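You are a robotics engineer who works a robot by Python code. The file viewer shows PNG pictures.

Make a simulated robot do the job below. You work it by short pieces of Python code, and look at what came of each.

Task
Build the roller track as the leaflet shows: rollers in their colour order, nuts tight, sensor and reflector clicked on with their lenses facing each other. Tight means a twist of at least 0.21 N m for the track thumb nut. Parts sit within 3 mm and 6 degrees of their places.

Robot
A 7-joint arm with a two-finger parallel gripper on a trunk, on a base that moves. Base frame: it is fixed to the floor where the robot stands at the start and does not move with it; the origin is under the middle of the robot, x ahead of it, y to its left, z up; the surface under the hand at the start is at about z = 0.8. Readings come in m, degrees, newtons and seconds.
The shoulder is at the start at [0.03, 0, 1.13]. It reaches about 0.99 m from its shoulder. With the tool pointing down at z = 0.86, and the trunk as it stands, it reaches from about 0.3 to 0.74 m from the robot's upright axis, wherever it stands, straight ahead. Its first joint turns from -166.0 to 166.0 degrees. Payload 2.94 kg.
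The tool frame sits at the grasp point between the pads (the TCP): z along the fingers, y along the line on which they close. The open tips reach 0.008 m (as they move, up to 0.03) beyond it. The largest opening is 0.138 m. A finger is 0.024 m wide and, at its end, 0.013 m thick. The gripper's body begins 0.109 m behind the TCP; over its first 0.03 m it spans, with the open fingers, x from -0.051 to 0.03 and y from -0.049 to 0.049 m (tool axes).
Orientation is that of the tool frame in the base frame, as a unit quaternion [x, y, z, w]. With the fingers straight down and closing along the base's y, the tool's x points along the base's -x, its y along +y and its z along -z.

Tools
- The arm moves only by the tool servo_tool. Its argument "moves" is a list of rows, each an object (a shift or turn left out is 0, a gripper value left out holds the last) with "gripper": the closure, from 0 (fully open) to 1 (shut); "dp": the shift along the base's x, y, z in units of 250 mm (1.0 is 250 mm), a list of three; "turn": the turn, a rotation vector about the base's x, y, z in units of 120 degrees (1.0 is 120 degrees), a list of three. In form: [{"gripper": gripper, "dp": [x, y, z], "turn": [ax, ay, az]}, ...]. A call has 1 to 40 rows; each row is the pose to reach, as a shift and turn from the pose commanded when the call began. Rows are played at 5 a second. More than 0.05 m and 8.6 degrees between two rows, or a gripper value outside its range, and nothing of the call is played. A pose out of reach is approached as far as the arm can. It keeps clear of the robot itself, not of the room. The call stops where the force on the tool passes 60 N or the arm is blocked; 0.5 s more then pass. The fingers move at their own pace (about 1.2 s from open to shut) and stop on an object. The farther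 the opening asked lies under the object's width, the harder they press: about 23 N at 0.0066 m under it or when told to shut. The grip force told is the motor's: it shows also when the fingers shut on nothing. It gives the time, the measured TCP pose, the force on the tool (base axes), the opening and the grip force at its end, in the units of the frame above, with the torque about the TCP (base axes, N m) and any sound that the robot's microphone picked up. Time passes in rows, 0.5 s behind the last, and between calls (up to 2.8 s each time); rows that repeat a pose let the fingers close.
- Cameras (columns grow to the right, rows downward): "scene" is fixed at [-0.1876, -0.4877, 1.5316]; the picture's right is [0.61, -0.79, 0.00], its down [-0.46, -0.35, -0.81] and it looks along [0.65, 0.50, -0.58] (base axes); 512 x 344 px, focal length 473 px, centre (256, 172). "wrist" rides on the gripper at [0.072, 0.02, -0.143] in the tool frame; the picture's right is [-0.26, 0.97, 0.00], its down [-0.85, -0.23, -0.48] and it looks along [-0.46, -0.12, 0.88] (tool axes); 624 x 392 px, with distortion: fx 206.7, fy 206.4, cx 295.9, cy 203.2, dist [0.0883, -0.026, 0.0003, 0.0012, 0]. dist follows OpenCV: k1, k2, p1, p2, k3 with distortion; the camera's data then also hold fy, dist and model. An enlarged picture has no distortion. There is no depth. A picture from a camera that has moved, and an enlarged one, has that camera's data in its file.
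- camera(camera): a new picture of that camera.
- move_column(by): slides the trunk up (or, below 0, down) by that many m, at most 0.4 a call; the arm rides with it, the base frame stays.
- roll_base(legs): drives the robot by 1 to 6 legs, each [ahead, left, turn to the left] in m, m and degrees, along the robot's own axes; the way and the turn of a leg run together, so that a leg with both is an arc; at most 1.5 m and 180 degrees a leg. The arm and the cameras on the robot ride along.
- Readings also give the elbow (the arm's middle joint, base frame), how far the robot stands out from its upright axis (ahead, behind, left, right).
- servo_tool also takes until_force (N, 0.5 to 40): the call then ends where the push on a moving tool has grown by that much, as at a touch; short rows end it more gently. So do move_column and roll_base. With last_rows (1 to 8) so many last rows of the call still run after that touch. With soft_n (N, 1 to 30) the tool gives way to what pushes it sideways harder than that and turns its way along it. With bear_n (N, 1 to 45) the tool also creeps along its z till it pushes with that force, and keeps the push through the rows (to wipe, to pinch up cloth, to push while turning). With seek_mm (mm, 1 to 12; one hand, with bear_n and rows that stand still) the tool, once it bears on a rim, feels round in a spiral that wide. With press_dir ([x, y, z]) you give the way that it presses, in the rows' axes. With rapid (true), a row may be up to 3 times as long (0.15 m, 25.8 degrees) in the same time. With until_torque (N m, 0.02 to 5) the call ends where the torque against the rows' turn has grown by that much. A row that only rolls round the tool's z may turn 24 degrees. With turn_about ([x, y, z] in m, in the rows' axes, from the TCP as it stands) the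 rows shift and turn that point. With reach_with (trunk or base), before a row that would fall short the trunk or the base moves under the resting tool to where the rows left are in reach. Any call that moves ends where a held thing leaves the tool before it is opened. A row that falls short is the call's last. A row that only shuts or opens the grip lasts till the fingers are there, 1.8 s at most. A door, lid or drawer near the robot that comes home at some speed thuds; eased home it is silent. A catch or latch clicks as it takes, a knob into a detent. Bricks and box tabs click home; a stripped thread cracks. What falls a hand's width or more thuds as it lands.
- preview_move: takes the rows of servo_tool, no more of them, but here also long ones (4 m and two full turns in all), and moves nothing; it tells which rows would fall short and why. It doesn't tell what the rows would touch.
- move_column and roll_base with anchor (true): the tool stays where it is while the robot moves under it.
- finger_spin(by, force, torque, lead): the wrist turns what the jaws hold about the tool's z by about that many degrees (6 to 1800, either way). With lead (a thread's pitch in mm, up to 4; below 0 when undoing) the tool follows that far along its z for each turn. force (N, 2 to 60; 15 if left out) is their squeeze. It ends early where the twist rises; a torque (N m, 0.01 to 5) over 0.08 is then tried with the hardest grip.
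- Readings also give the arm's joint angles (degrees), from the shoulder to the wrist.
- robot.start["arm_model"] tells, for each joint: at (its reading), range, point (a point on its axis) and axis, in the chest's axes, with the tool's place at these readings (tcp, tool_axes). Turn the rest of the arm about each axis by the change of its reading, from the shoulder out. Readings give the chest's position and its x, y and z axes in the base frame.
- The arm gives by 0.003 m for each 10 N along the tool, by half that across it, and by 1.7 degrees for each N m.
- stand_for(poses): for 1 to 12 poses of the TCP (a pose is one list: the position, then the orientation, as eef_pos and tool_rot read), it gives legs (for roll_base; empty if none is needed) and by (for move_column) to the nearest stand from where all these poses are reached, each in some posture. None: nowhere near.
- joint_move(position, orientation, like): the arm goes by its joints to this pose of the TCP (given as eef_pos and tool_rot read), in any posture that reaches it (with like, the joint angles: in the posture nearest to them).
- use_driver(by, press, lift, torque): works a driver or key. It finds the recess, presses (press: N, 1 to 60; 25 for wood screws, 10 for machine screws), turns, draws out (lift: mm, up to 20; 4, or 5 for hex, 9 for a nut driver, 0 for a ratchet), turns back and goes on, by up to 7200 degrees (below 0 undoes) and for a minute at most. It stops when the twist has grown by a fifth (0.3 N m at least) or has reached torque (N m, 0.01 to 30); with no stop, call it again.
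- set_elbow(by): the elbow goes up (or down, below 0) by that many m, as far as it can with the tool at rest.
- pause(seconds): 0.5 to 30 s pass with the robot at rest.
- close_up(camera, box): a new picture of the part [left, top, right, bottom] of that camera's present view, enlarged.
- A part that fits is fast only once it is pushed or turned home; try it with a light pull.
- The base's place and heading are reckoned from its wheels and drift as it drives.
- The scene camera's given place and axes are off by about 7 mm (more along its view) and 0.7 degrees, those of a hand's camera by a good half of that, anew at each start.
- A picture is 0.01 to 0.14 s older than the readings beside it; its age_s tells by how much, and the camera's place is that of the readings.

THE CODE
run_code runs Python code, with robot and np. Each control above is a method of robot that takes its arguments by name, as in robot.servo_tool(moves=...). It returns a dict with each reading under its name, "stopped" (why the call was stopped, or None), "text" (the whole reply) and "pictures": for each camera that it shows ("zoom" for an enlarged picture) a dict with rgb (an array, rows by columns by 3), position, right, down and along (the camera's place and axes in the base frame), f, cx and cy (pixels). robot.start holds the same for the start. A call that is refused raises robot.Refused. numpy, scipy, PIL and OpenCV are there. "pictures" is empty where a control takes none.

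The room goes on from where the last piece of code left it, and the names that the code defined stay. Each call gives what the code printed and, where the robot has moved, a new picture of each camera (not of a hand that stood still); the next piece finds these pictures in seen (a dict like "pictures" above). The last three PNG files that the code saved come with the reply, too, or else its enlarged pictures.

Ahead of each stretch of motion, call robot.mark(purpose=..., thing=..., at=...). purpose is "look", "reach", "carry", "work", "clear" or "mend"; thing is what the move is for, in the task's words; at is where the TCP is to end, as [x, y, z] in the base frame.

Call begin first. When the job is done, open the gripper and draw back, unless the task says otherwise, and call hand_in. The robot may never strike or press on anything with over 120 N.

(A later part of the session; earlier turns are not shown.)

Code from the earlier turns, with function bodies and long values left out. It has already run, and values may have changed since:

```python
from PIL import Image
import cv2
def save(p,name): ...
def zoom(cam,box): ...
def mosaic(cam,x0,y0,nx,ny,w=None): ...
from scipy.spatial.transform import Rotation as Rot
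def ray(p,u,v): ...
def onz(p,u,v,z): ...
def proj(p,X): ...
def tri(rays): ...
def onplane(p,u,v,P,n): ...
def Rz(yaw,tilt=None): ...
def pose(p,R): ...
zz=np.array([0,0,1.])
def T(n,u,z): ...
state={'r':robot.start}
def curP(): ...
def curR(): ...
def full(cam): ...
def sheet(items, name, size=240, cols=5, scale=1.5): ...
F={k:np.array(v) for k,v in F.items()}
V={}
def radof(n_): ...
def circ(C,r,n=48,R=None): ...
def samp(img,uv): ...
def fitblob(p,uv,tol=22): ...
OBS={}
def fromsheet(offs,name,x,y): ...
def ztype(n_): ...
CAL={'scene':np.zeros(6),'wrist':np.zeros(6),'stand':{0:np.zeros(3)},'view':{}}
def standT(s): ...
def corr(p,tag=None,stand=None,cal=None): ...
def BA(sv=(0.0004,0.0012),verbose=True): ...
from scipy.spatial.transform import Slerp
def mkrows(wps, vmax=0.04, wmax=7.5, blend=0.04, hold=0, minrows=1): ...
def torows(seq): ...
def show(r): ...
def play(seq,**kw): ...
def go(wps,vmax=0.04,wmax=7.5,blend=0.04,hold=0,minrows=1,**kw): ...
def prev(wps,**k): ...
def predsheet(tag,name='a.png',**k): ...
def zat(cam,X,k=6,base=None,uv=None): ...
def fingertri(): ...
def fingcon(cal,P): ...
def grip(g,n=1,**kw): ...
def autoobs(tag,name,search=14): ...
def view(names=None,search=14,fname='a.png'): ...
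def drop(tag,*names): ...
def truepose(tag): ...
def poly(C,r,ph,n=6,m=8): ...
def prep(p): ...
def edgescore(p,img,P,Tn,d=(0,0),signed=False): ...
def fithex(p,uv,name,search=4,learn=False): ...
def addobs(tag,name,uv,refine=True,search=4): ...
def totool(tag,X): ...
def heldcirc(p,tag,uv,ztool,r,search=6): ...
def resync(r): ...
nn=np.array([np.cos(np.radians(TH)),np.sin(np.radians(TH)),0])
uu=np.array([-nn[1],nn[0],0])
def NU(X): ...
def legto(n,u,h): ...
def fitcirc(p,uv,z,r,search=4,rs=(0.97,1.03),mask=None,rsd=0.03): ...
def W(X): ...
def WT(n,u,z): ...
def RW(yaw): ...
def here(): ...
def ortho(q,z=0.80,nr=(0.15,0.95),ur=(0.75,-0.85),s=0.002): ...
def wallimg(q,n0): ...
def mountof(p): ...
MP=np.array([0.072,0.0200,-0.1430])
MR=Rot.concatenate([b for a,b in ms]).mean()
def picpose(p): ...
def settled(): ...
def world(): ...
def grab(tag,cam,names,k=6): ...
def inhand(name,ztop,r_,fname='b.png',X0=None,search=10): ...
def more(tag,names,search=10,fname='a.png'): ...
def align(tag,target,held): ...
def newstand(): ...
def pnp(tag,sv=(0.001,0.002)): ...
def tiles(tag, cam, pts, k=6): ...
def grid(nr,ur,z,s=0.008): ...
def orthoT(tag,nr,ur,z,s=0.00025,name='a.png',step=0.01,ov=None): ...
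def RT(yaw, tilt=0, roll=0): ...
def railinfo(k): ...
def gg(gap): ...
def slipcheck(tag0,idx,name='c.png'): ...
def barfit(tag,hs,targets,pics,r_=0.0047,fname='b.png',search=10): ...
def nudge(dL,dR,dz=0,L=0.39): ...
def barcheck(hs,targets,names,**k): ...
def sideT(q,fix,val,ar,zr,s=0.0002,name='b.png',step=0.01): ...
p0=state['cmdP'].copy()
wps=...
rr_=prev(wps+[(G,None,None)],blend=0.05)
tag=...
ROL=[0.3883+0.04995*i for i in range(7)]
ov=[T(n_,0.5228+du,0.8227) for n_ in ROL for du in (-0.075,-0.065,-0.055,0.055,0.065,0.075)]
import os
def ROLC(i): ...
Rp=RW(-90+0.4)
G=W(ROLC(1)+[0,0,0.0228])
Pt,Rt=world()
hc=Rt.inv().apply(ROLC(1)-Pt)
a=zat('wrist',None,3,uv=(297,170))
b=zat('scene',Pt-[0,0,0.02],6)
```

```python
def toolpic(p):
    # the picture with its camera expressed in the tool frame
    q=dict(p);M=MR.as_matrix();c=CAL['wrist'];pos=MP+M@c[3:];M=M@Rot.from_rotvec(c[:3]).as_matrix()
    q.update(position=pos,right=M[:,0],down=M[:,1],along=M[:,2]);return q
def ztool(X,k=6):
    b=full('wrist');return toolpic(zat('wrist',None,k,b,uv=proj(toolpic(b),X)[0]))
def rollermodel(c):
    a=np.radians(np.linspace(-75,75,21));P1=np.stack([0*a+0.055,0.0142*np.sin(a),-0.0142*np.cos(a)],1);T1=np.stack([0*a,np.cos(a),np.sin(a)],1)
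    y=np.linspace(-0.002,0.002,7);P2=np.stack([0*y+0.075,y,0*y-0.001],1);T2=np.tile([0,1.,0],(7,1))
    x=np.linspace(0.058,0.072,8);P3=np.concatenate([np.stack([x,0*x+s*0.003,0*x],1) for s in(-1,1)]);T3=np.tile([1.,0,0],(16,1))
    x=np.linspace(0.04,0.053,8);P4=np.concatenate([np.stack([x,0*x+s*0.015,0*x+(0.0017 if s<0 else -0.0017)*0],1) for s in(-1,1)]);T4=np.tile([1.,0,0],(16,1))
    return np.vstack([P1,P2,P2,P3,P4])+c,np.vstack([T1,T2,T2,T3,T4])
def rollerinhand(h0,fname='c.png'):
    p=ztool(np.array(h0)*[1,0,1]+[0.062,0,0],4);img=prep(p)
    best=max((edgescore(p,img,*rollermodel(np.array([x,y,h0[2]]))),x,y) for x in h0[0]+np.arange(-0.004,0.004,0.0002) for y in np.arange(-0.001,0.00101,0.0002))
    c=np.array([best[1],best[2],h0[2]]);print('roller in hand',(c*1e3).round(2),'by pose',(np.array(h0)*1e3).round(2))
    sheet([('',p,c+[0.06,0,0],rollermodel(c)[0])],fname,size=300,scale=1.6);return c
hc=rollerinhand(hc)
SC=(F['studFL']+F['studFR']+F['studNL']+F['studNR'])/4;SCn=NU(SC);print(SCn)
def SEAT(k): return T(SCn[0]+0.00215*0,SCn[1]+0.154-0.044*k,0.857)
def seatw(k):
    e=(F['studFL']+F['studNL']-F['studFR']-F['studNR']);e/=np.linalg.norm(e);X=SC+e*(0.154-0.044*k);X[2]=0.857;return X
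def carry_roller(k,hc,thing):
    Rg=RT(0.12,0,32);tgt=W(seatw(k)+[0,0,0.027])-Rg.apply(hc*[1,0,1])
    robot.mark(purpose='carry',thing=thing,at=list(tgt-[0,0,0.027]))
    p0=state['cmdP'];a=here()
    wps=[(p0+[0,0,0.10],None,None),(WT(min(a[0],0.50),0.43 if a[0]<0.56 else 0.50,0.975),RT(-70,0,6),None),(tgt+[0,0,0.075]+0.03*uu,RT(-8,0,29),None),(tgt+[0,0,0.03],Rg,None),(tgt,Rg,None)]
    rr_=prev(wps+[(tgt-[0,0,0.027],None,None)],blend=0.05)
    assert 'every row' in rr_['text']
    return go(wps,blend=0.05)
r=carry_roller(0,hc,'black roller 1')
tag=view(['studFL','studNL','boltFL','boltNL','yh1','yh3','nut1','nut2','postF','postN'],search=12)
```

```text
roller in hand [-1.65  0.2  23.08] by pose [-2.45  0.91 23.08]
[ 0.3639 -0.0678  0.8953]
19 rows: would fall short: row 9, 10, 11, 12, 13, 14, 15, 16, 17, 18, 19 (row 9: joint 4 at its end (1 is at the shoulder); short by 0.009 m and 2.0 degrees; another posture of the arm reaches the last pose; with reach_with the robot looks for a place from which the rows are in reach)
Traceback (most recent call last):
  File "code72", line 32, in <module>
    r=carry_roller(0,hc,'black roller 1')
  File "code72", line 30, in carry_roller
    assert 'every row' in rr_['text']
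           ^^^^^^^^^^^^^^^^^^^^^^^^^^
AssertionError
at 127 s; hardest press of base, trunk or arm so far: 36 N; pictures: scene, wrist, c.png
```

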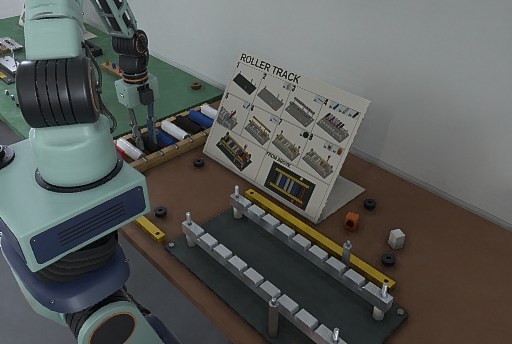

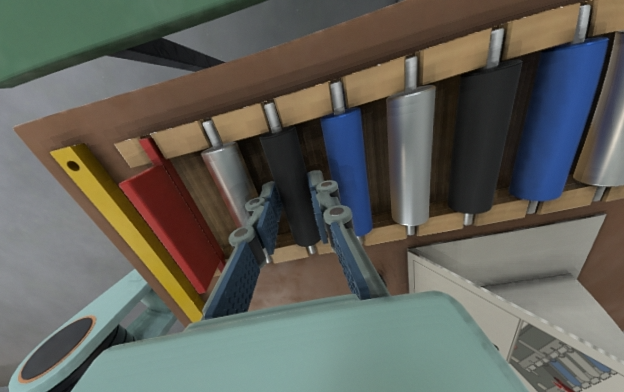

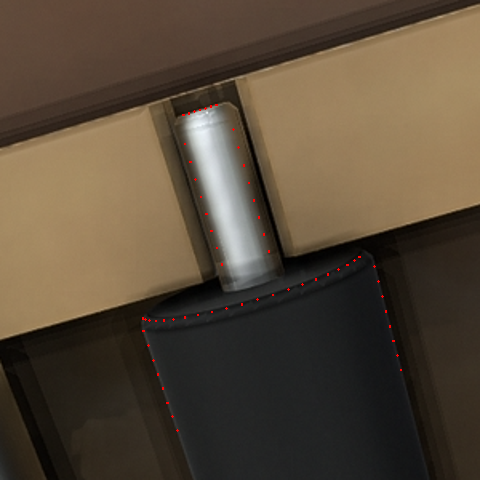

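```python
def seatw(k):
    e=(F['studFL']+F['studNL']-F['studFR']-F['studNR']);e/=np.linalg.norm(e);X=SC+e*(0.154-0.044*k);X[2]=0.858;return X
def carry_roller(k,hc,thing,run=True):
    Rg=RT(0.12,0,32);tgt=W(seatw(k)+[0,0,0.026])-Rg.apply(hc*[1,0,1])
    p0=state['cmdP'];a=here()
    wps=[(p0+[0,0,0.10],None,None)]
    if a[0]>0.52: wps+=[(WT(0.50,0.49,0.975),RT(-80,0,2),None)]
    wps+=[(WT(0.47,0.26,0.975),RT(-45,0,14),None),(tgt+[0,0,0.07]+0.02*uu+0.02*nn,RT(-5,0,30),None),(tgt+[0,0,0.03],Rg,None),(tgt,Rg,None)]
    rr_=prev(wps+[(tgt-[0,0,0.026],None,None)],blend=0.05)
    assert 'every row' in rr_['text']
    robot.mark(purpose='carry',thing=thing,at=list(tgt-[0,0,0.026]))
    return go(wps,blend=0.05)
r=carry_roller(0,hc,'black roller 1')
tag=view(['studFL','studNL','boltFL','boltNL','yh1','yh3','nut1','nut2','postF','postN'],search=12)
```

```text
20 rows: every row is in reach
t 131.4 P [0.3705 0.0198 0.9044] err mm [-1.3  1.9  0.8] deg [-0.32  0.19 -0.04] F [-1.3, -0.5, -1.7] M [-0.04, 0.0, 0.0] gap 0.0296 gf 23.3 J [49.5, 36.2, -0.6, 130.2, 30.5, 43.0, -77.3] stopped None
    joints allow a turn about the tool's z of: [280.0, -180.0] | hardest press of base, trunk or arm so far: 36 N | stops so far: 1
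w25 ['studFL 2.97', 'studNL 2.97', 'boltFL 6.00', 'boltNL 6.00', 'yh1 4.66', 'yh3 4.70', 'nut1 4.27', 'nut2 4.24']
at 131 s; hardest press of base, trunk or arm so far: 36 N; pictures: scene, wrist, a.png
```

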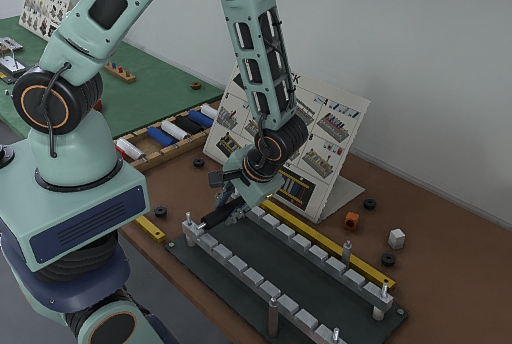

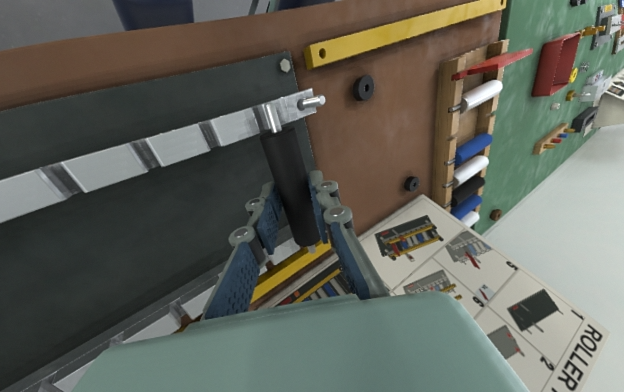

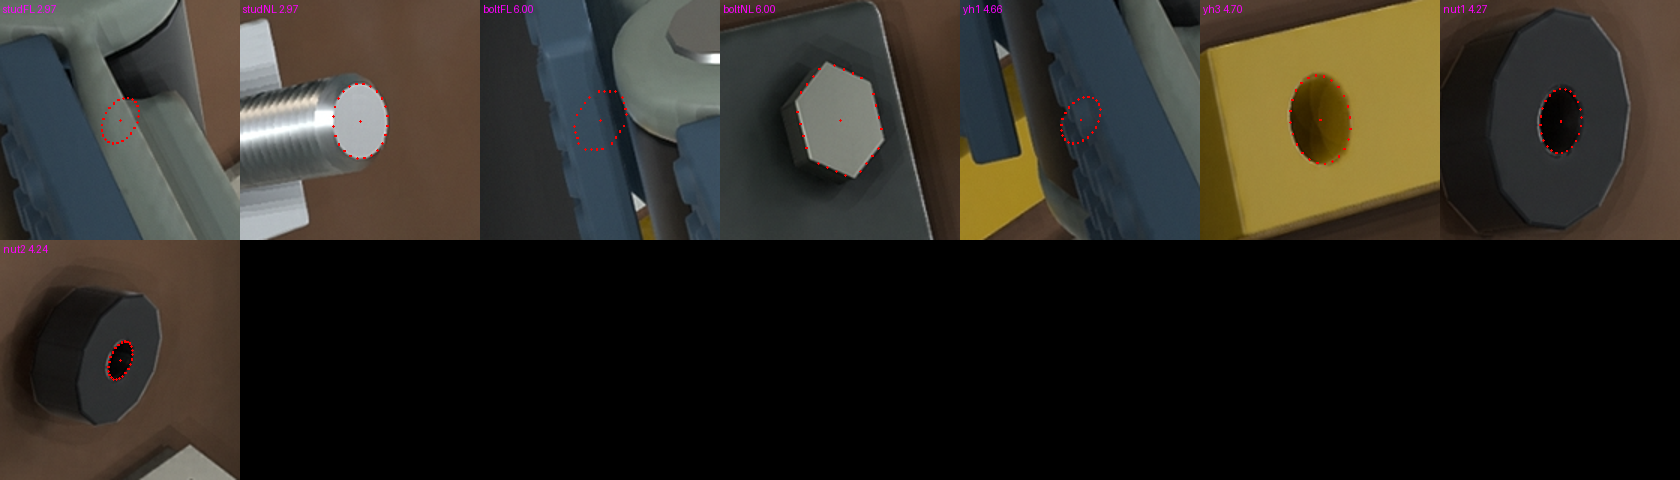

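```python
drop(tag,'studFL','boltFL','yh1');pnp(tag)
from matplotlib.path import Path as MPath
```

```text
pnp {'studNL': 0.2, 'boltNL': 0.2, 'yh3': 0.2, 'nut1': 0.2, 'nut2': 0.0}
Traceback (most recent call last):
  File "code74", line 3, in <module>
    from matplotlib.path import Path as MPath
ModuleNotFoundError: No module named 'matplotlib'
at 131 s; hardest press of base, trunk or arm so far: 36 N; pictures: none, as the robot has not moved
```

```python
MASK=np.zeros((392,624),np.uint8)
for pl_ in ([(262,178),(280,186),(286,250),(264,290),(252,318),(196,324),(220,238),(243,198)],[(306,168),(340,178),(358,213),(392,299),(343,299),(310,247),(303,195)],[(60,392),(98,343),(190,320),(355,293),(452,288),(505,345),(540,392)]):
    cv2.fillPoly(MASK,[np.array(pl_,np.int32)],1)
MASK=cv2.dilate(MASK,np.ones((9,9),np.uint8))
def visible(names,extra=None):
    q=corr(dict(full('wrist'),cam='wrist'));out=[]
    for n_ in names:
        d=F[n_]-q['position']
        if d@q['along']<0.55*np.linalg.norm(d): continue
        u,v=proj(q,F[n_])[0]
        if 8<u<616 and 8<v<384 and not MASK[int(v),int(u)] and not(extra and extra(u,v)): out.append(n_)
    return out
d=align(tag,seatw(0),hc)
Pt,Rt=truepose(tag)
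eT=(F['studFL']+F['studNL']-F['studFR']-F['studNR']);eT/=np.linalg.norm(eT);fT=np.cross(eT,zz)
def notchov(ks,sides=(-1,1),z=0.866):
    return np.array([seatw(k)*[1,1,0]+[0,0,z]+eT*du+fT*(s*0.067+dn) for k in ks for s in sides for du in(-0.0056,0.0056) for dn in np.linspace(-0.01,0.01,5)])
tiles(tag,'wrist',grid((0.283,0.31),(-0.02,0.14),0.866))
_=orthoT(tag,(0.275,0.325),(-0.03,0.15),0.866,s=0.000125,ov=notchov(range(4)),name='a.png')
tiles('s1','scene',grid((0.283,0.445),(-0.28,0.14),0.866))
_=orthoT('s1',(0.27,0.46),(-0.29,0.15),0.866,s=0.00025,ov=notchov(range(8)),name='b.png')
```

```text
target - held (mm, n u z) [  0.7265  -0.3597 -26.6423] view corr [ 0.0183 -0.5766 -0.1602] [ 0.0537 -0.0217  0.0106] settled-cmd [-0.6995  0.8321  0.6885]
at 131 s; hardest press of base, trunk or arm so far: 36 N; pictures: a.png, b.png
```

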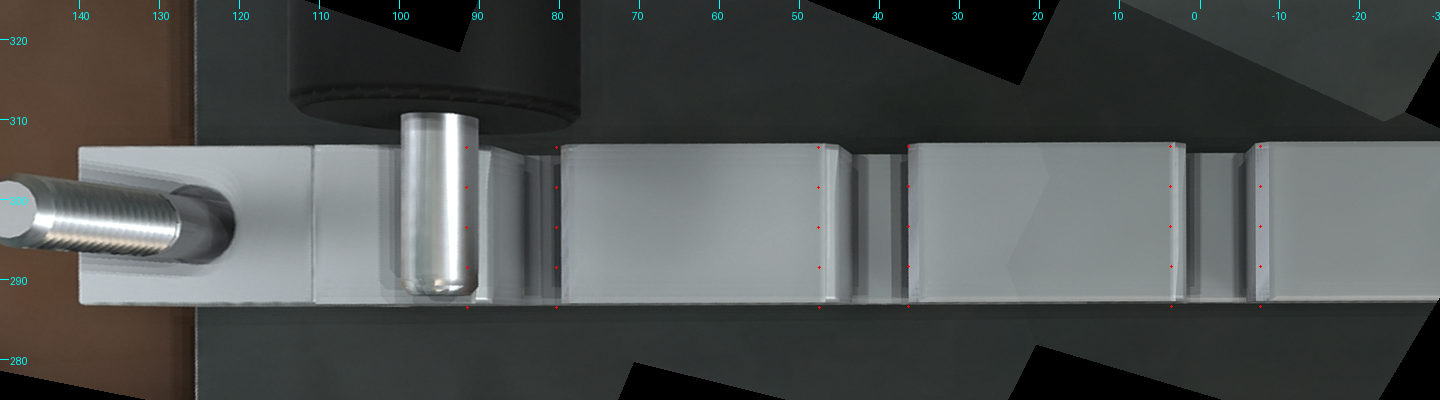

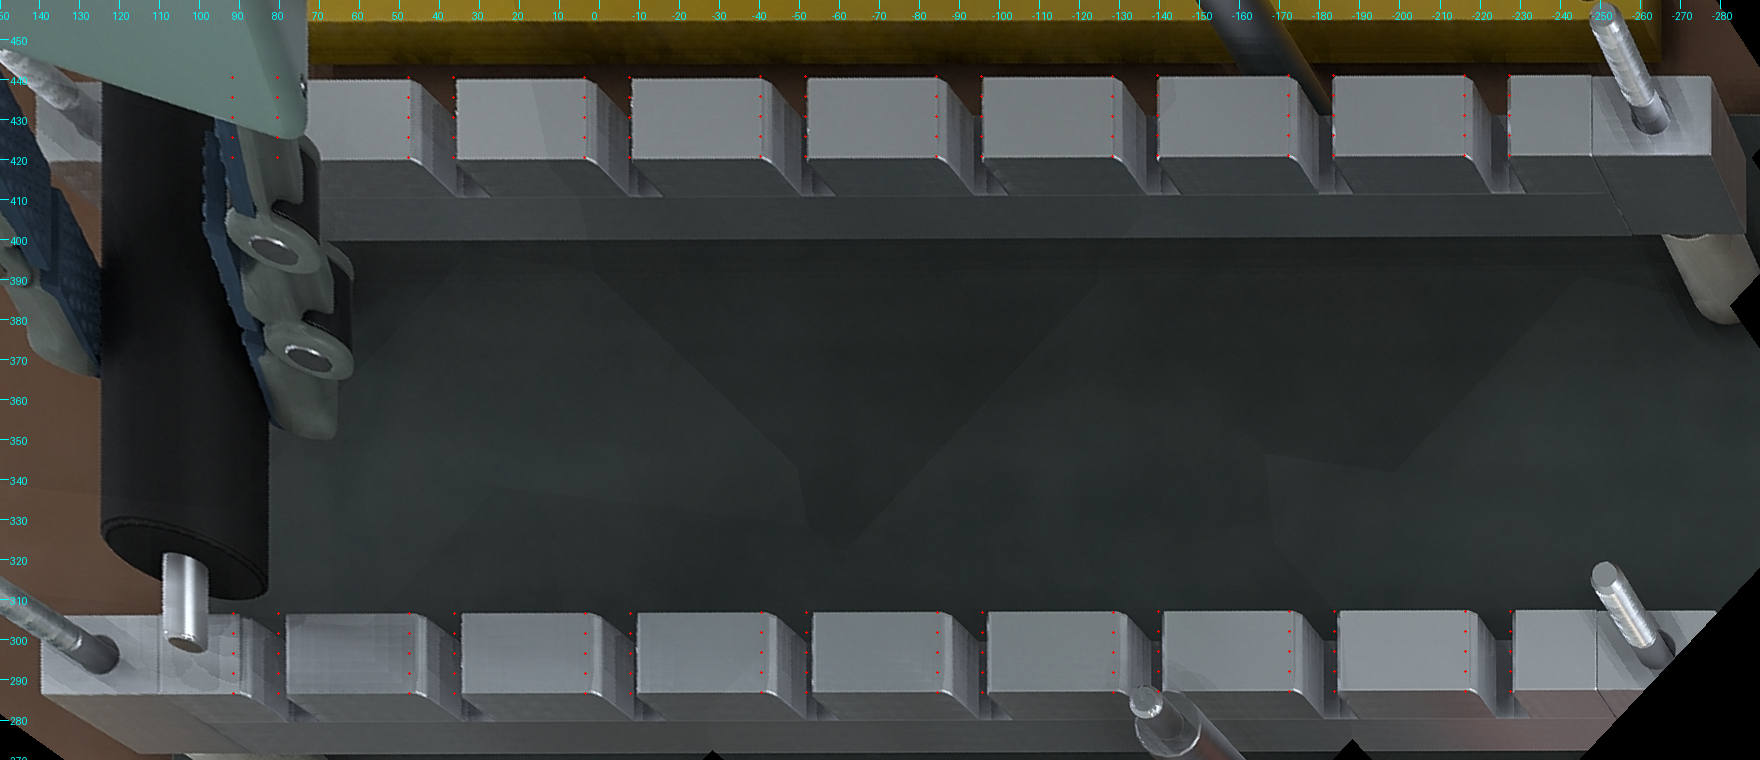

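```python
SOFF=T(0.0002,-0.0006,0)
def seat_roller(k,hc,tag):
    d=align(tag,seatw(k)+SOFF,hc)
    assert np.linalg.norm(d[:2])<0.005
    Pt,Rt=truepose(tag);ax=Rt.apply([-1,0,0]);a=NU(ax);yaw=np.degrees(np.arctan2(a[1],a[0]));print('axis yaw',yaw,'pitch',np.degrees(a[2]))
    R1=Rot.from_euler('z',0.45-yaw,degrees=True)*state['cmdR'] if abs(0.45-yaw)>0.2 else state['cmdR']
    p1=state['cmdP']+[d[0],d[1],0];D=-d[2]
    seq=[(p1-[0,0,z],R1,1.0) for z in [0.001,0.005,0.009,0.013,0.017,0.021,D-0.002,D+0.0005]]
    r=play(seq,until_force=6)
    Pt,Rt=world();e=NU(Pt+Rt.apply(hc)-seatw(k)-SOFF)*1e3;print('roller - seat',e.round(2));return r,e
r,e=seat_roller(0,hc,tag)
a=ztool(hc+[0.062,0,0],4);b=zat('scene',seatw(0),6);Image.fromarray(np.hstack([a['rgb'][:344],b['rgb']])).save('a.png')
```

```text
target - held (mm, n u z) [  0.9265  -0.9597 -26.6423] view corr [ 0.0183 -0.5766 -0.1602] [ 0.0537 -0.0217  0.0106] settled-cmd [-0.6995  0.8321  0.6885]
axis yaw 0.14977661295666578 pitch -0.07782080618045153
t 133.8 P [0.3722 0.0161 0.8768] err mm [0. 0. 0.] deg [-0.02 -0.32  0.12] F [0.1, 0.9, 0.5] M [0.02, 0.03, -0.04] gap 0.0296 gf 23.5 J [50.6, 41.1, 0.5, 128.6, 31.5, 40.3, -79.7] stopped stopped in row 8: the force on the tool changed by as much as was asked; the commanded pose now lies on the row's line, as far along as the tool got
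    joints allow a turn about the tool's z of: [280.0, -180.0] | hardest press of base, trunk or arm so far: 36 N | stops so far: 1 | stopped in row 8: the force on the tool changed by as much as was asked; the commanded pose now lies on the row's line, as far along as the tool got
roller - seat [-0.28  1.13  0.88]
at 134 s; hardest press of base, trunk or arm so far: 36 N; pictures: scene, wrist, a.png
```

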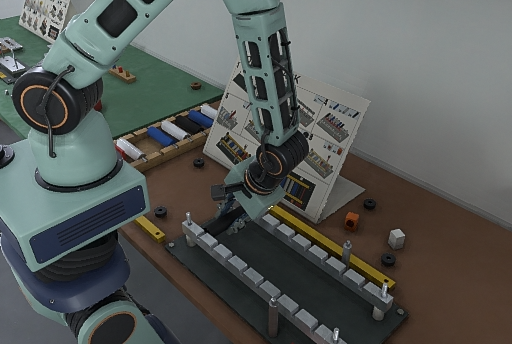

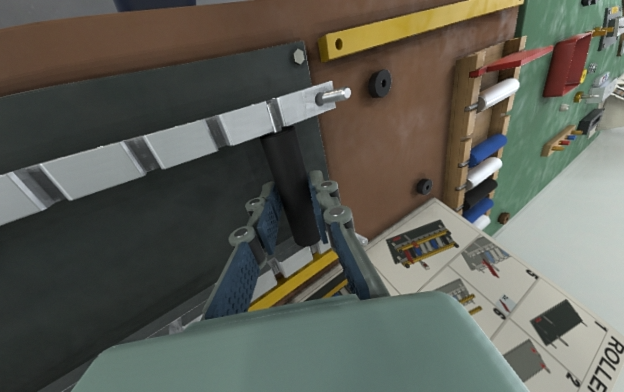

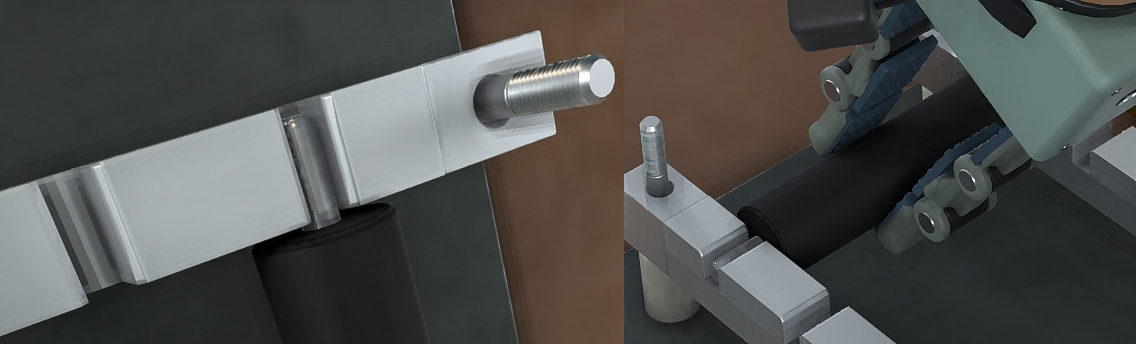

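```python
def mkrows(wps,vmax=0.04,wmax=7.5,blend=0.04,hold=0,minrows=1):
    Ps=[state['cmdP']];Rs=[state['cmdR']];Gs=[state['g']];Vs=[]
    for w in wps:
        p,R,g=w[:3];Vs.append(w[3] if len(w)>3 else vmax)
        Ps.append(np.array(p,float) if p is not None else Ps[-1]);Rs.append(R if R is not None else Rs[-1]);Gs.append(Gs[-1] if g is None else g)
    Ps=np.array(Ps)
    L=[max(np.linalg.norm(Ps[i+1]-Ps[i])/Vs[i],np.degrees((Rs[i+1]*Rs[i].inv()).magnitude())/wmax,1e-3) for i in range(len(Ps)-1)]
    S=np.concatenate([[0],np.cumsum(L)]); tot=S[-1]; sl=Slerp(S,Rot.concatenate(Rs))
    def lin(s): return np.array([np.interp(s,S,Ps[:,k]) for k in range(3)])
    def pos(s):
        for i in range(1,len(S)-1):
            b=min(blend/vmax,L[i-1]/2,L[i]/2)
            if abs(s-S[i])<b:
                t=(s-S[i]+b)/(2*b); return (1-t)**2*lin(S[i]-b)+2*t*(1-t)*Ps[i]+t*t*lin(S[i]+b)
        return lin(s)
    ramp=min(2.0,tot); N=max(int(np.ceil(tot+ramp)),minrows); ra=min(2.0,N/2)
    def prof(t):
        v=tot/(N-ra)
        if t<ra: return v*t*t/(2*ra)
        if t>N-ra: return tot-v*(N-t)**2/(2*ra)
        return v*(t-ra/2)
    out=[]
    for k in range(1,N+1):
        s=min(max(prof(k),0),tot); out.append((pos(s),sl(s),float(np.interp(s,S,Gs))))
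    return out+[out[-1]]*hold
def release_roller(thing):
    zt=state['cmdR'].apply([0,0,1]);p0=state['cmdP'].copy()
    robot.mark(purpose='clear',thing=thing,at=list(p0-0.05*zt))
    grip(gg(0.035))
    return [(p0-0.035*zt,None,None,0.02),(p0-0.05*zt+[0,0,0.06],None,None)]
def fetch_roller(i,thing,pre,bias=0.0):
    Rp=RW(-90+0.4);G=W(ROLC(i)+[0,0,0.0228])+bias*nn-0.001*uu
    wps=pre+[(WT(0.47,0.26,0.98),RT(-50,0,12),gg(0.036))]
    if i>=3: wps+=[(WT(0.50,0.49,0.97),RT(-85,0,0),None)]
    wps+=[(G+[0,0,0.125],Rp,gg(0.036)),(G+[0,0,0.045],Rp,None,0.035),(G,Rp,None,0.018)]
    rr_=prev(wps,blend=0.05);assert 'every row' in rr_['text']
    robot.mark(purpose='reach',thing=thing,at=list(G))
    r=go(wps,blend=0.05);assert not r['stopped'] and abs(r['ft_force'][2])<4 and np.linalg.norm(curP()-state['cmdP'])<0.005
    r=grip(1.0);assert 0.027<r['finger_gap']<0.032
    Pt,Rt=world();return rollerinhand(Rt.inv().apply(ROLC(i)-Pt))
def rollermodel(c):
    a=np.radians(np.linspace(-75,75,21));P1=np.stack([0*a+0.055,0.0142*np.sin(a),-0.0142*np.cos(a)],1);T1=np.stack([0*a,np.cos(a),np.sin(a)],1)
    y=np.linspace(-0.0025,0.0025,7);P2=np.stack([0*y+0.075,y,0*y-0.001],1);T2=np.tile([0,1.,0],(7,1))
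    x=np.linspace(0.058,0.072,8);P3=np.concatenate([np.stack([x,0*x+s*0.004,0*x],1) for s in(-1,1)]);T3=np.tile([1.,0,0],(16,1))
    x=np.linspace(0.04,0.053,8);P4=np.concatenate([np.stack([x,0*x+s*0.015,0*x],1) for s in(-1,1)]);T4=np.tile([1.,0,0],(16,1))
    return np.vstack([P1,P2,P2,P3,P4])+c,np.vstack([T1,T2,T2,T3,T4])
pre=release_roller('black roller 1')
hc=fetch_roller(0,'silver roller 1',pre,bias=0.001)
```

```text
t 134.4 P [0.3721 0.0161 0.8768] err mm [-0.1  0.   0. ] deg [-0.02 -0.32  0.12] F [0.2, -0.6, 0.2] M [0.02, 0.0, -0.01] gap 0.035 gf 0.0 J [50.6, 41.1, 0.5, 128.6, 31.5, 40.3, -79.7] stopped None
    mean force: [0.23, -0.13, 0.09] | joints allow a turn about the tool's z of: [280.0, -180.0] | hardest press of base, trunk or arm so far: 36 N | stops so far: 1
25 rows: every row is in reach
t 139.8 P [0.469  0.4576 0.8484] err mm [1.7 2.7 1.3] deg [-0.16  0.01  0.15] F [0.4, 0.5, -0.4] M [0.0, 0.03, 0.02] gap 0.035 gf 0.0 J [-57.8, 42.6, -8.2, 119.0, 16.2, 19.5, 126.5] stopped None
    joints allow a turn about the tool's z of: [90.0, -360.0] | hardest press of base, trunk or arm so far: 36 N | stops so far: 1
t 140.6 P [0.4672 0.4564 0.8484] err mm [-0.1  1.5  1.3] deg [-0.16  0.01 -0.01] F [-1.4, 0.6, -0.1] M [0.05, 0.03, -0.01] gap 0.0296 gf 23.1 J [-57.7, 42.6, -8.1, 119.1, 16.3, 19.5, 126.5] stopped None
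    mean force: [-0.56, -0.19, -0.32] | joints allow a turn about the tool's z of: [90.0, -360.0] | hardest press of base, trunk or arm so far: 36 N | stops so far: 1
roller in hand [ 0.07  0.2  23.84] by pose [-1.73 -0.31 23.84]
at 141 s; hardest press of base, trunk or arm so far: 36 N; pictures: scene, wrist, c.png
```

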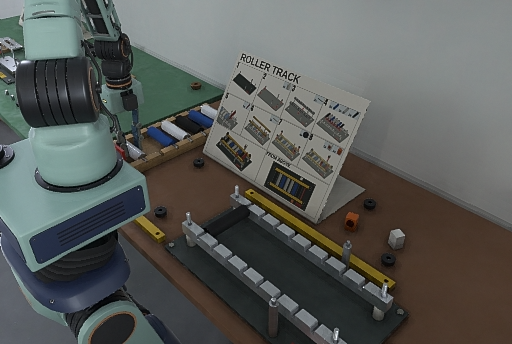

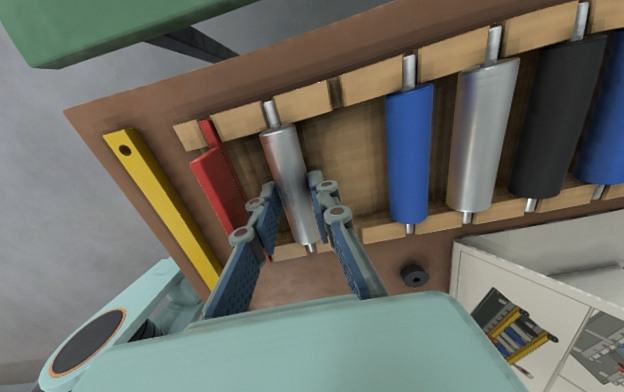

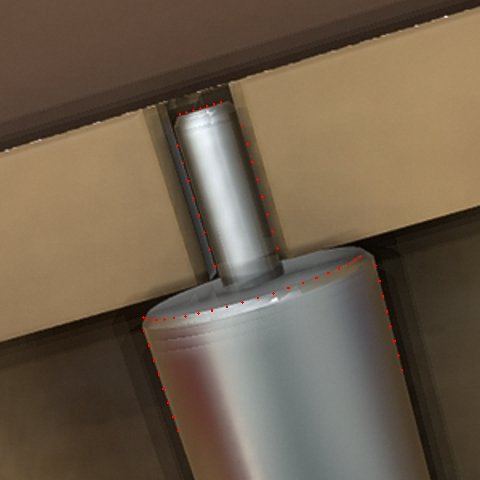

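```python
LM=['studFL','studNL','studFR','studNR','boltFL','boltNL','boltFR','boltNR','yh1','yh2','yh3','yh4','nut1','nut2','nut3','nut4','postF','postN']
def locate(extra=None,names=None,search=12,skip=()):
    names=[n_ for n_ in visible(names or LM,extra) if n_ not in skip]
    tag=view(names,search=search);pnp(tag)
    for _ in range(3):
        ks=[k for k in OBS if k[0]==tag]
        e={k:np.linalg.norm(proj(corr(V[tag][k[1]],tag),F[k[1]])[0]-OBS[k]) for k in ks};w=max(e,key=e.get)
        if e[w]>2.0 and len(ks)>2: print('drop',w[1]);del OBS[w];pnp(tag)
        else: break
    return tag
rolmask=lambda u,v:(255<u<335 and 95<v<262)
def carry_roller(k,hc,thing):
    Rg=RT(0.4,0,32);tgt=W(seatw(k)+SOFF+[0,0,0.026])-Rg.apply(hc*[1,0,1])
    p0=state['cmdP'];a=here()
    wps=[(p0+[0,0,0.10],None,None)]
    if a[0]>0.52: wps+=[(WT(0.50,0.49,0.975),RT(-80,0,2),None)]
    wps+=[(WT(0.47,0.26,0.975),RT(-45,0,14),None),(tgt+[0,0,0.07]+0.02*uu+0.02*nn,RT(-5,0,30),None),(tgt+[0,0,0.03],Rg,None),(tgt,Rg,None,0.025)]
    rr_=prev(wps+[(tgt-[0,0,0.026],None,None)],blend=0.05)
    assert 'every row' in rr_['text']
    robot.mark(purpose='carry',thing=thing,at=list(tgt-[0,0,0.026]))
    return go(wps,blend=0.05)
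r=carry_roller(1,hc,'silver roller 1')
tag=locate(rolmask);hc=rollerinhand(hc);d=align(tag,seatw(1)+SOFF,hc)
```

```text
21 rows: every row is in reach
t 145.1 P [ 0.366  -0.0251  0.9046] err mm [-0.8  1.7  0.4] deg [-0.25 -0.35 -0.11] F [0.6, 0.5, -2.2] M [-0.01, -0.03, 0.03] gap 0.0296 gf 23.4 J [62.6, 39.1, 9.7, 123.5, 17.8, 45.1, -69.2] stopped None
    joints allow a turn about the tool's z of: [280.0, -180.0] | hardest press of base, trunk or arm so far: 36 N | stops so far: 1
w26 ['studFL 2.95', 'studNL 2.97', 'boltNL 6.00', 'yh3 4.69', 'nut1 4.26', 'nut2 4.23']
pnp {'studFL': 0.3, 'studNL': 0.2, 'boltNL': 0.5, 'yh3': 0.2, 'nut1': 0.1, 'nut2': 0.1}
roller in hand [ 1.87  0.4  23.84] by pose [ 0.07  0.2  23.84]
target - held (mm, n u z) [  1.8547  -1.403  -26.119 ] view corr [-0.471  -0.1756 -0.0232] [ 0.0154  0.0024 -0.0542] settled-cmd [ 0.4176  1.3906 -0.0131]
at 145 s; hardest press of base, trunk or arm so far: 36 N; pictures: scene, wrist, a.png, c.png
```

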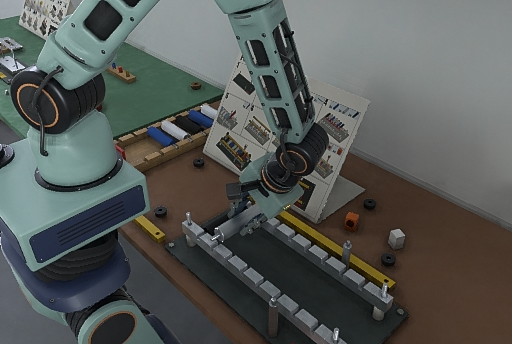

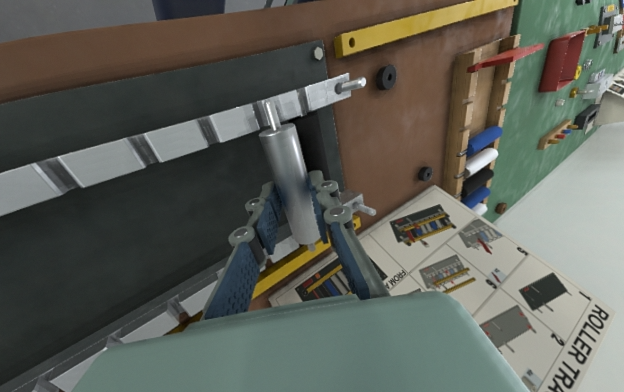

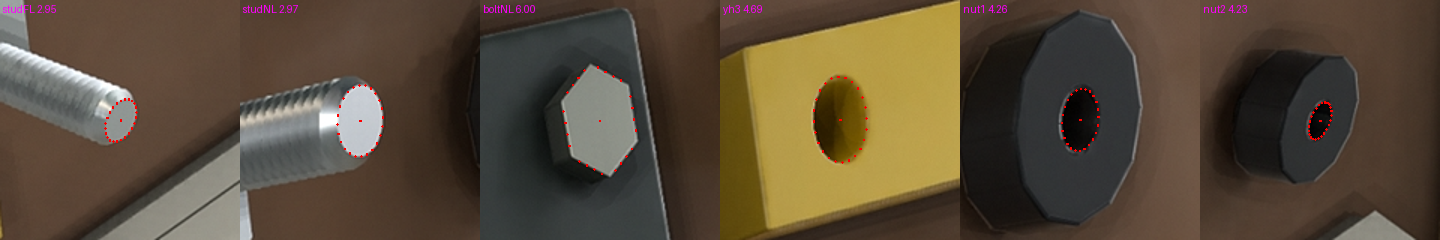

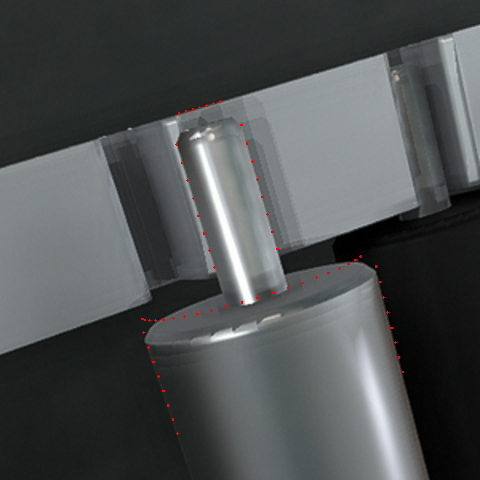

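```python
hc=np.array([0.00007,0.0002,0.02384])
r,e=seat_roller(1,hc,tag)
def seatpics(k):
    a=ztool(hc+[0.062,0,0],4);b=zat('scene',seatw(k),6);Image.fromarray(np.hstack([a['rgb'][:344],b['rgb']])).save('a.png')
seatpics(1)
```

```text
target - held (mm, n u z) [  0.0557  -1.2474 -26.0233] view corr [-0.471  -0.1756 -0.0232] [ 0.0154  0.0024 -0.0542] settled-cmd [ 0.4176  1.3906 -0.0131]
axis yaw 0.39474590088723993 pitch 0.4106167130592897
t 147.1 P [ 0.3667 -0.0266  0.8792] err mm [0.1 1.5 1.5] deg [-0.12 -0.14 -0.05] F [-0.3, -1.3, -0.6] M [-0.03, -0.05, 0.04] gap 0.0296 gf 22.7 J [62.5, 43.4, 9.4, 122.0, 17.6, 42.7, -69.8] stopped None
    joints allow a turn about the tool's z of: [280.0, -170.0] | hardest press of base, trunk or arm so far: 36 N | stops so far: 1
roller - seat [-0.84 -1.09  0.44]
at 147 s; hardest press of base, trunk or arm so far: 36 N; pictures: scene, wrist, a.png
```

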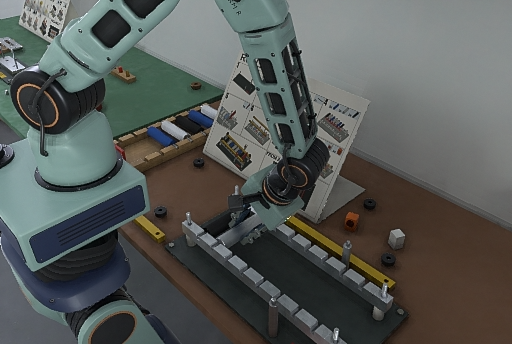

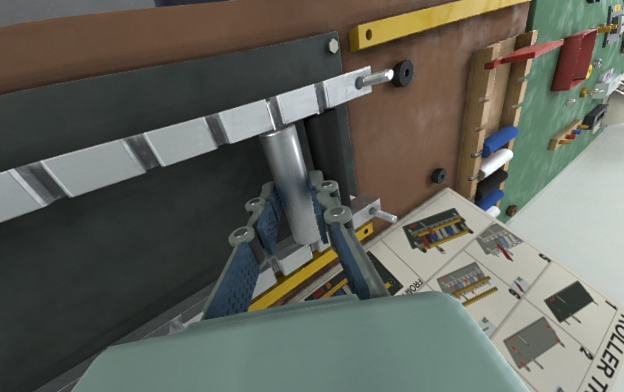

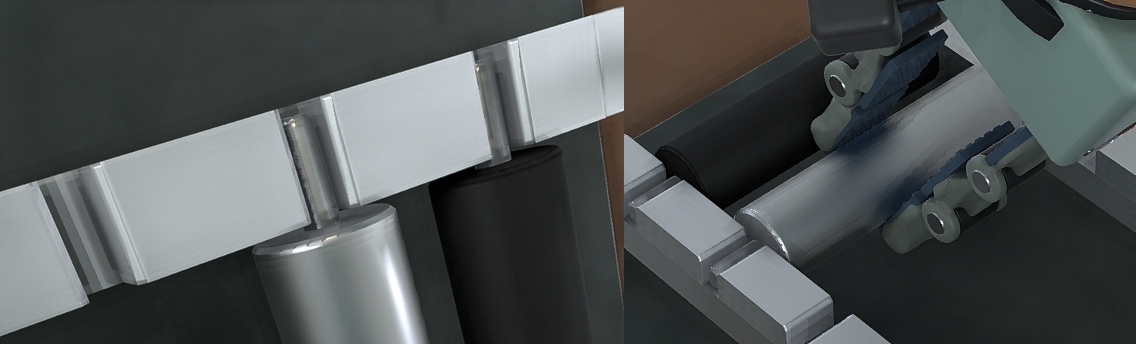

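```python
pre=release_roller('silver roller 1')
hc=fetch_roller(2,'blue roller 1',pre,bias=-0.001)
r=carry_roller(2,hc,'blue roller 1')
tag=locate(rolmask);d=align(tag,seatw(2)+SOFF,hc)
```

```text
t 147.7 P [ 0.3669 -0.0258  0.8793] err mm [0.3 2.3 1.6] deg [-0.12 -0.14 -0.05] F [0.5, 0.0, -0.1] M [0.01, -0.01, 0.02] gap 0.0352 gf 0.1 J [62.4, 43.4, 9.5, 122.2, 17.7, 42.6, -69.8] stopped None
    mean force: [-0.19, -0.56, -0.44] | joints allow a turn about the tool's z of: [280.0, -170.0] | hardest press of base, trunk or arm so far: 36 N | stops so far: 1
25 rows: every row is in reach
t 153.2 P [0.565  0.4431 0.8492] err mm [0.7 2.7 2.1] deg [-0.01 -0.16  0.31] F [0.3, -0.1, -0.2] M [0.0, 0.02, -0.03] gap 0.0352 gf 0.0 J [-45.8, 47.7, -5.2, 105.3, 8.2, 27.3, 125.0] stopped None
    joints allow a turn about the tool's z of: [90.0, -350.0] | hardest press of base, trunk or arm so far: 36 N | stops so far: 1
t 153.7 P [0.5658 0.4425 0.8491] err mm [1.5 2.1 2. ] deg [-0.1  -0.24  0.23] F [0.5, -0.4, 0.3] M [0.0, -0.06, -0.03] gap 0.0296 gf 22.9 J [-45.8, 47.7, -5.3, 105.2, 8.2, 27.2, 125.1] stopped None
    mean force: [0.93, -0.47, -0.28] | joints allow a turn about the tool's z of: [90.0, -350.0] | hardest press of base, trunk or arm so far: 36 N | stops so far: 1
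roller in hand [-1.45  0.4  24.18] by pose [-2.45 -0.34 24.18]
21 rows: every row is in reach
t 158.4 P [ 0.3604 -0.0688  0.9066] err mm [1.9 1.4 2.1] deg [ 0.04  0.13 -0.21] F [-0.3, -0.2, -2.0] M [-0.03, -0.01, -0.02] gap 0.0296 gf 23.1 J [70.9, 42.4, 15.8, 116.2, 8.5, 49.9, -63.2] stopped None
    joints allow a turn about the tool's z of: [280.0, -170.0] | hardest press of base, trunk or arm so far: 36 N | stops so far: 1
w27 ['studFL 2.96', 'studNL 2.97', 'boltFL 6.00', 'boltNL 6.00', 'yh1 4.69', 'yh3 4.69', 'nut1 4.26', 'nut2 4.23']
pnp {'studFL': 0.7, 'studNL': 0.2, 'boltFL': 14.0, 'boltNL': 0.3, 'yh1': 0.4, 'yh3': 0.2, 'nut1': 0.3, 'nut2': 0.3}
drop boltFL
pnp {'studFL': 0.2, 'studNL': 0.2, 'boltNL': 0.2, 'yh1': 0.4, 'yh3': 0.1, 'nut1': 0.3, 'nut2': 0.1}
target - held (mm, n u z) [ -0.2996  -1.3791 -27.9515] view corr [-0.2483  0.7908  0.1237] [0.0381 0.0976 0.0297] settled-cmd [0.968  0.07   1.7285]
at 158 s; hardest press of base, trunk or arm so far: 36 N; pictures: scene, wrist, c.png, a.png
```

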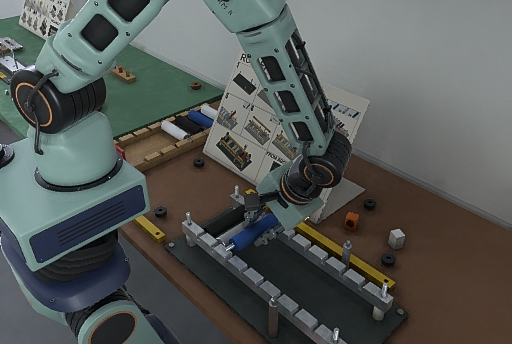

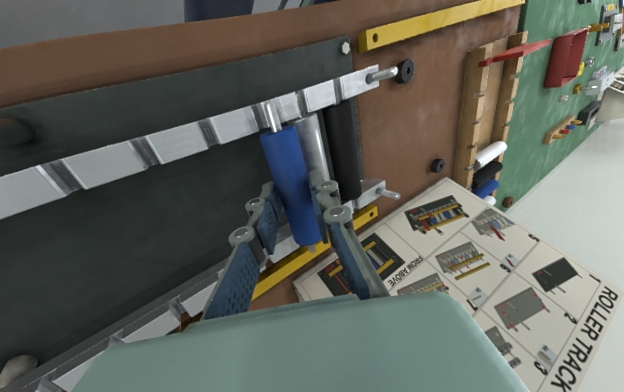

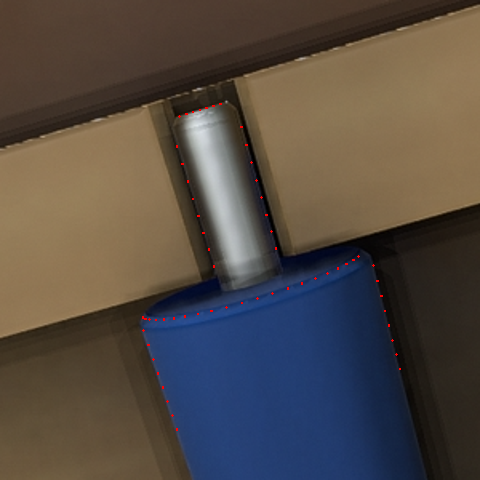

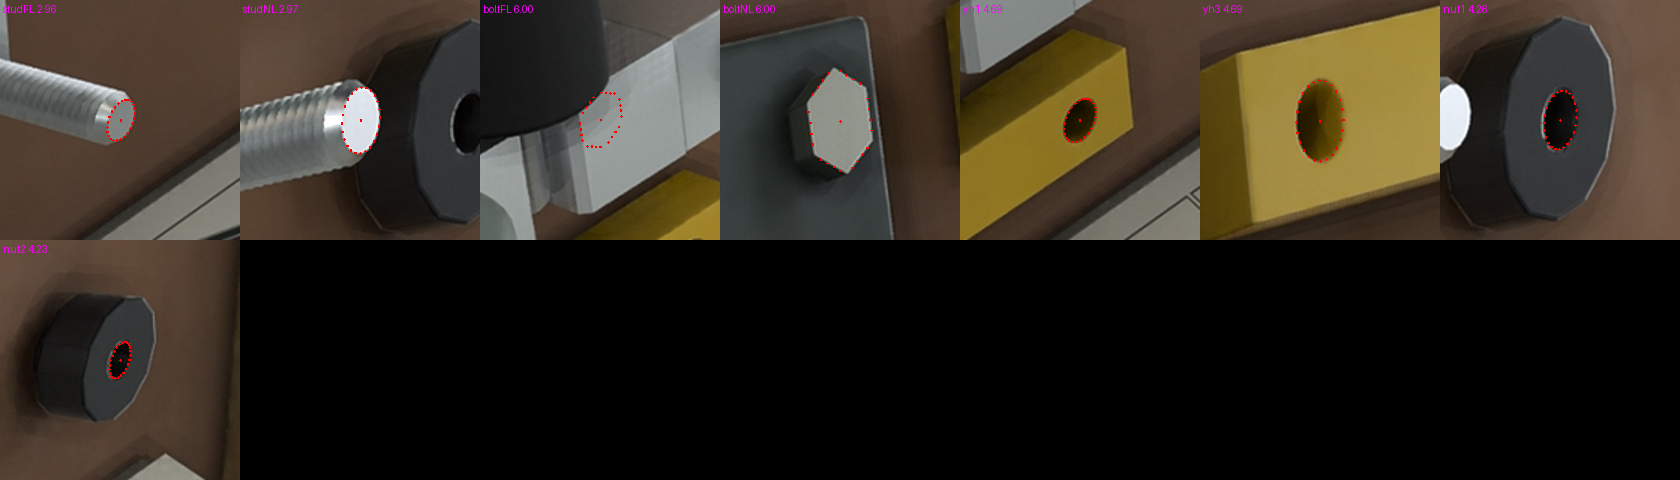

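```python
r,e=seat_roller(2,hc,tag);seatpics(2)
if not r['stopped']: state['cmdP']=state['cmdP']+np.array([0.0005,0.0015,0.0014])
```

```text
target - held (mm, n u z) [ -0.2996  -1.3791 -27.9515] view corr [-0.2483  0.7908  0.1237] [0.0381 0.0976 0.0297] settled-cmd [0.968  0.07   1.7285]
axis yaw 0.2056353025386734 pitch -0.1484518412879785
t 160.3 P [ 0.3583 -0.0695  0.8781] err mm [0.3 2.1 2. ] deg [-0.01 -0.1  -0.04] F [0.5, -1.2, 1.3] M [0.0, -0.05, 0.02] gap 0.0296 gf 23.1 J [70.6, 46.5, 15.2, 115.2, 7.9, 47.0, -64.1] stopped None
    joints allow a turn about the tool's z of: [280.0, -170.0] | hardest press of base, trunk or arm so far: 36 N | stops so far: 1
roller - seat [-0.61 -0.36 -0.29]
at 160 s; hardest press of base, trunk or arm so far: 36 N; pictures: scene, wrist, a.png
```

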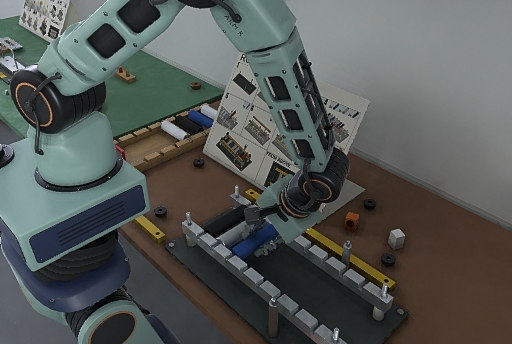

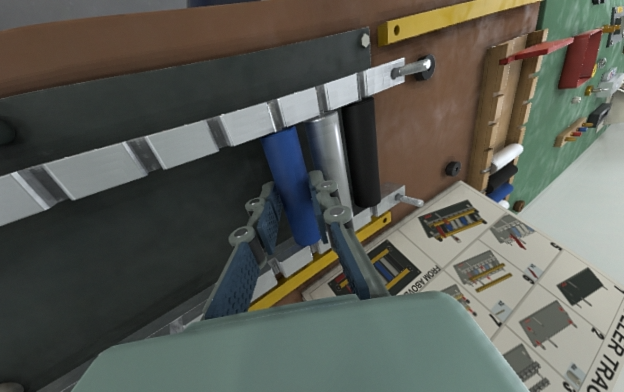

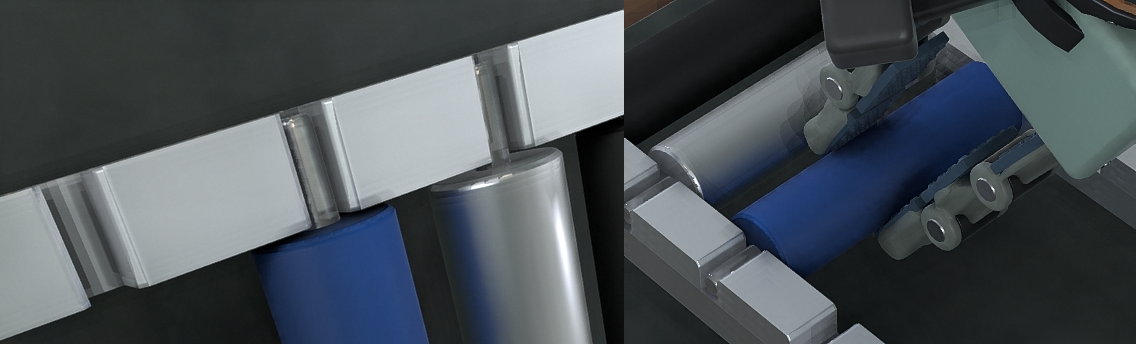

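```python
pre=release_roller('blue roller 1')
hc=fetch_roller(3,'silver roller 2',pre,bias=-0.0007)
r=carry_roller(3,hc,'silver roller 2')
tag=locate(rolmask,skip=('boltFL',));d=align(tag,seatw(3)+SOFF,hc)
```

```text
t 160.8 P [ 0.3595 -0.0679  0.8769] err mm [ 1.   2.2 -0.6] deg [-0.01 -0.1  -0.04] F [0.5, 0.2, 0.4] M [0.03, -0.01, 0.01] gap 0.0349 gf 0.1 J [70.5, 46.7, 15.2, 115.2, 7.9, 46.8, -64.1] stopped None
    mean force: [-0.39, -0.74, 0.39] | joints allow a turn about the tool's z of: [280.0, -170.0] | hardest press of base, trunk or arm so far: 36 N | stops so far: 1
26 rows: every row is in reach
t 166.3 P [0.6141 0.4324 0.8465] err mm [ 0.1 -0.5 -0.6] deg [-0.16  0.01  0.15] F [-0.4, -0.2, -0.4] M [0.0, 0.01, -0.03] gap 0.0349 gf 0.2 J [-40.1, 51.2, -3.2, 96.5, 4.4, 32.6, 124.5] stopped None
    joints allow a turn about the tool's z of: [90.0, -350.0] | hardest press of base, trunk or arm so far: 36 N | stops so far: 1
t 166.9 P [0.6143 0.4324 0.8466] err mm [ 0.3 -0.5 -0.5] deg [-0.09 -0.07  0.23] F [-0.5, 0.4, -0.2] M [-0.06, -0.03, 0.03] gap 0.0296 gf 22.8 J [-40.1, 51.2, -3.2, 96.5, 4.4, 32.5, 124.5] stopped None
    mean force: [0.5, -0.16, -0.13] | joints allow a turn about the tool's z of: [90.0, -350.0] | hardest press of base, trunk or arm so far: 36 N | stops so far: 1
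roller in hand [ 0.43  0.2  24.39] by pose [-0.17  0.84 24.39]
23 rows: every row is in reach
t 171.6 P [ 0.3532 -0.1154  0.9045] err mm [-0.3 -1.3 -0.2] deg [-0.1   0.08  0.01] F [-0.1, -0.1, -1.7] M [0.01, 0.02, 0.01] gap 0.0296 gf 22.8 J [72.7, 45.6, 15.2, 108.0, 6.0, 55.3, -63.7] stopped None
    joints allow a turn about the tool's z of: [280.0, -170.0] | hardest press of base, trunk or arm so far: 36 N | stops so far: 1
w28 ['studFL 2.96', 'studNL 2.98', 'boltNL 6.00', 'yh1 4.70', 'yh3 4.70', 'nut1 4.23', 'nut2 4.23', 'postN 3.06']
pnp {'studFL': 0.5, 'studNL': 0.4, 'boltNL': 0.4, 'yh1': 0.5, 'yh3': 0.4, 'nut1': 0.4, 'nut2': 0.4, 'postN': 0.1}
target - held (mm, n u z) [  0.5906   1.3115 -26.7153] view corr [ 0.6495 -0.9528 -0.4924] [ 0.0568  0.0125 -0.0306] settled-cmd [-1.4317 -0.4598  1.1039]
at 172 s; hardest press of base, trunk or arm so far: 36 N; pictures: scene, wrist, c.png, a.png
```

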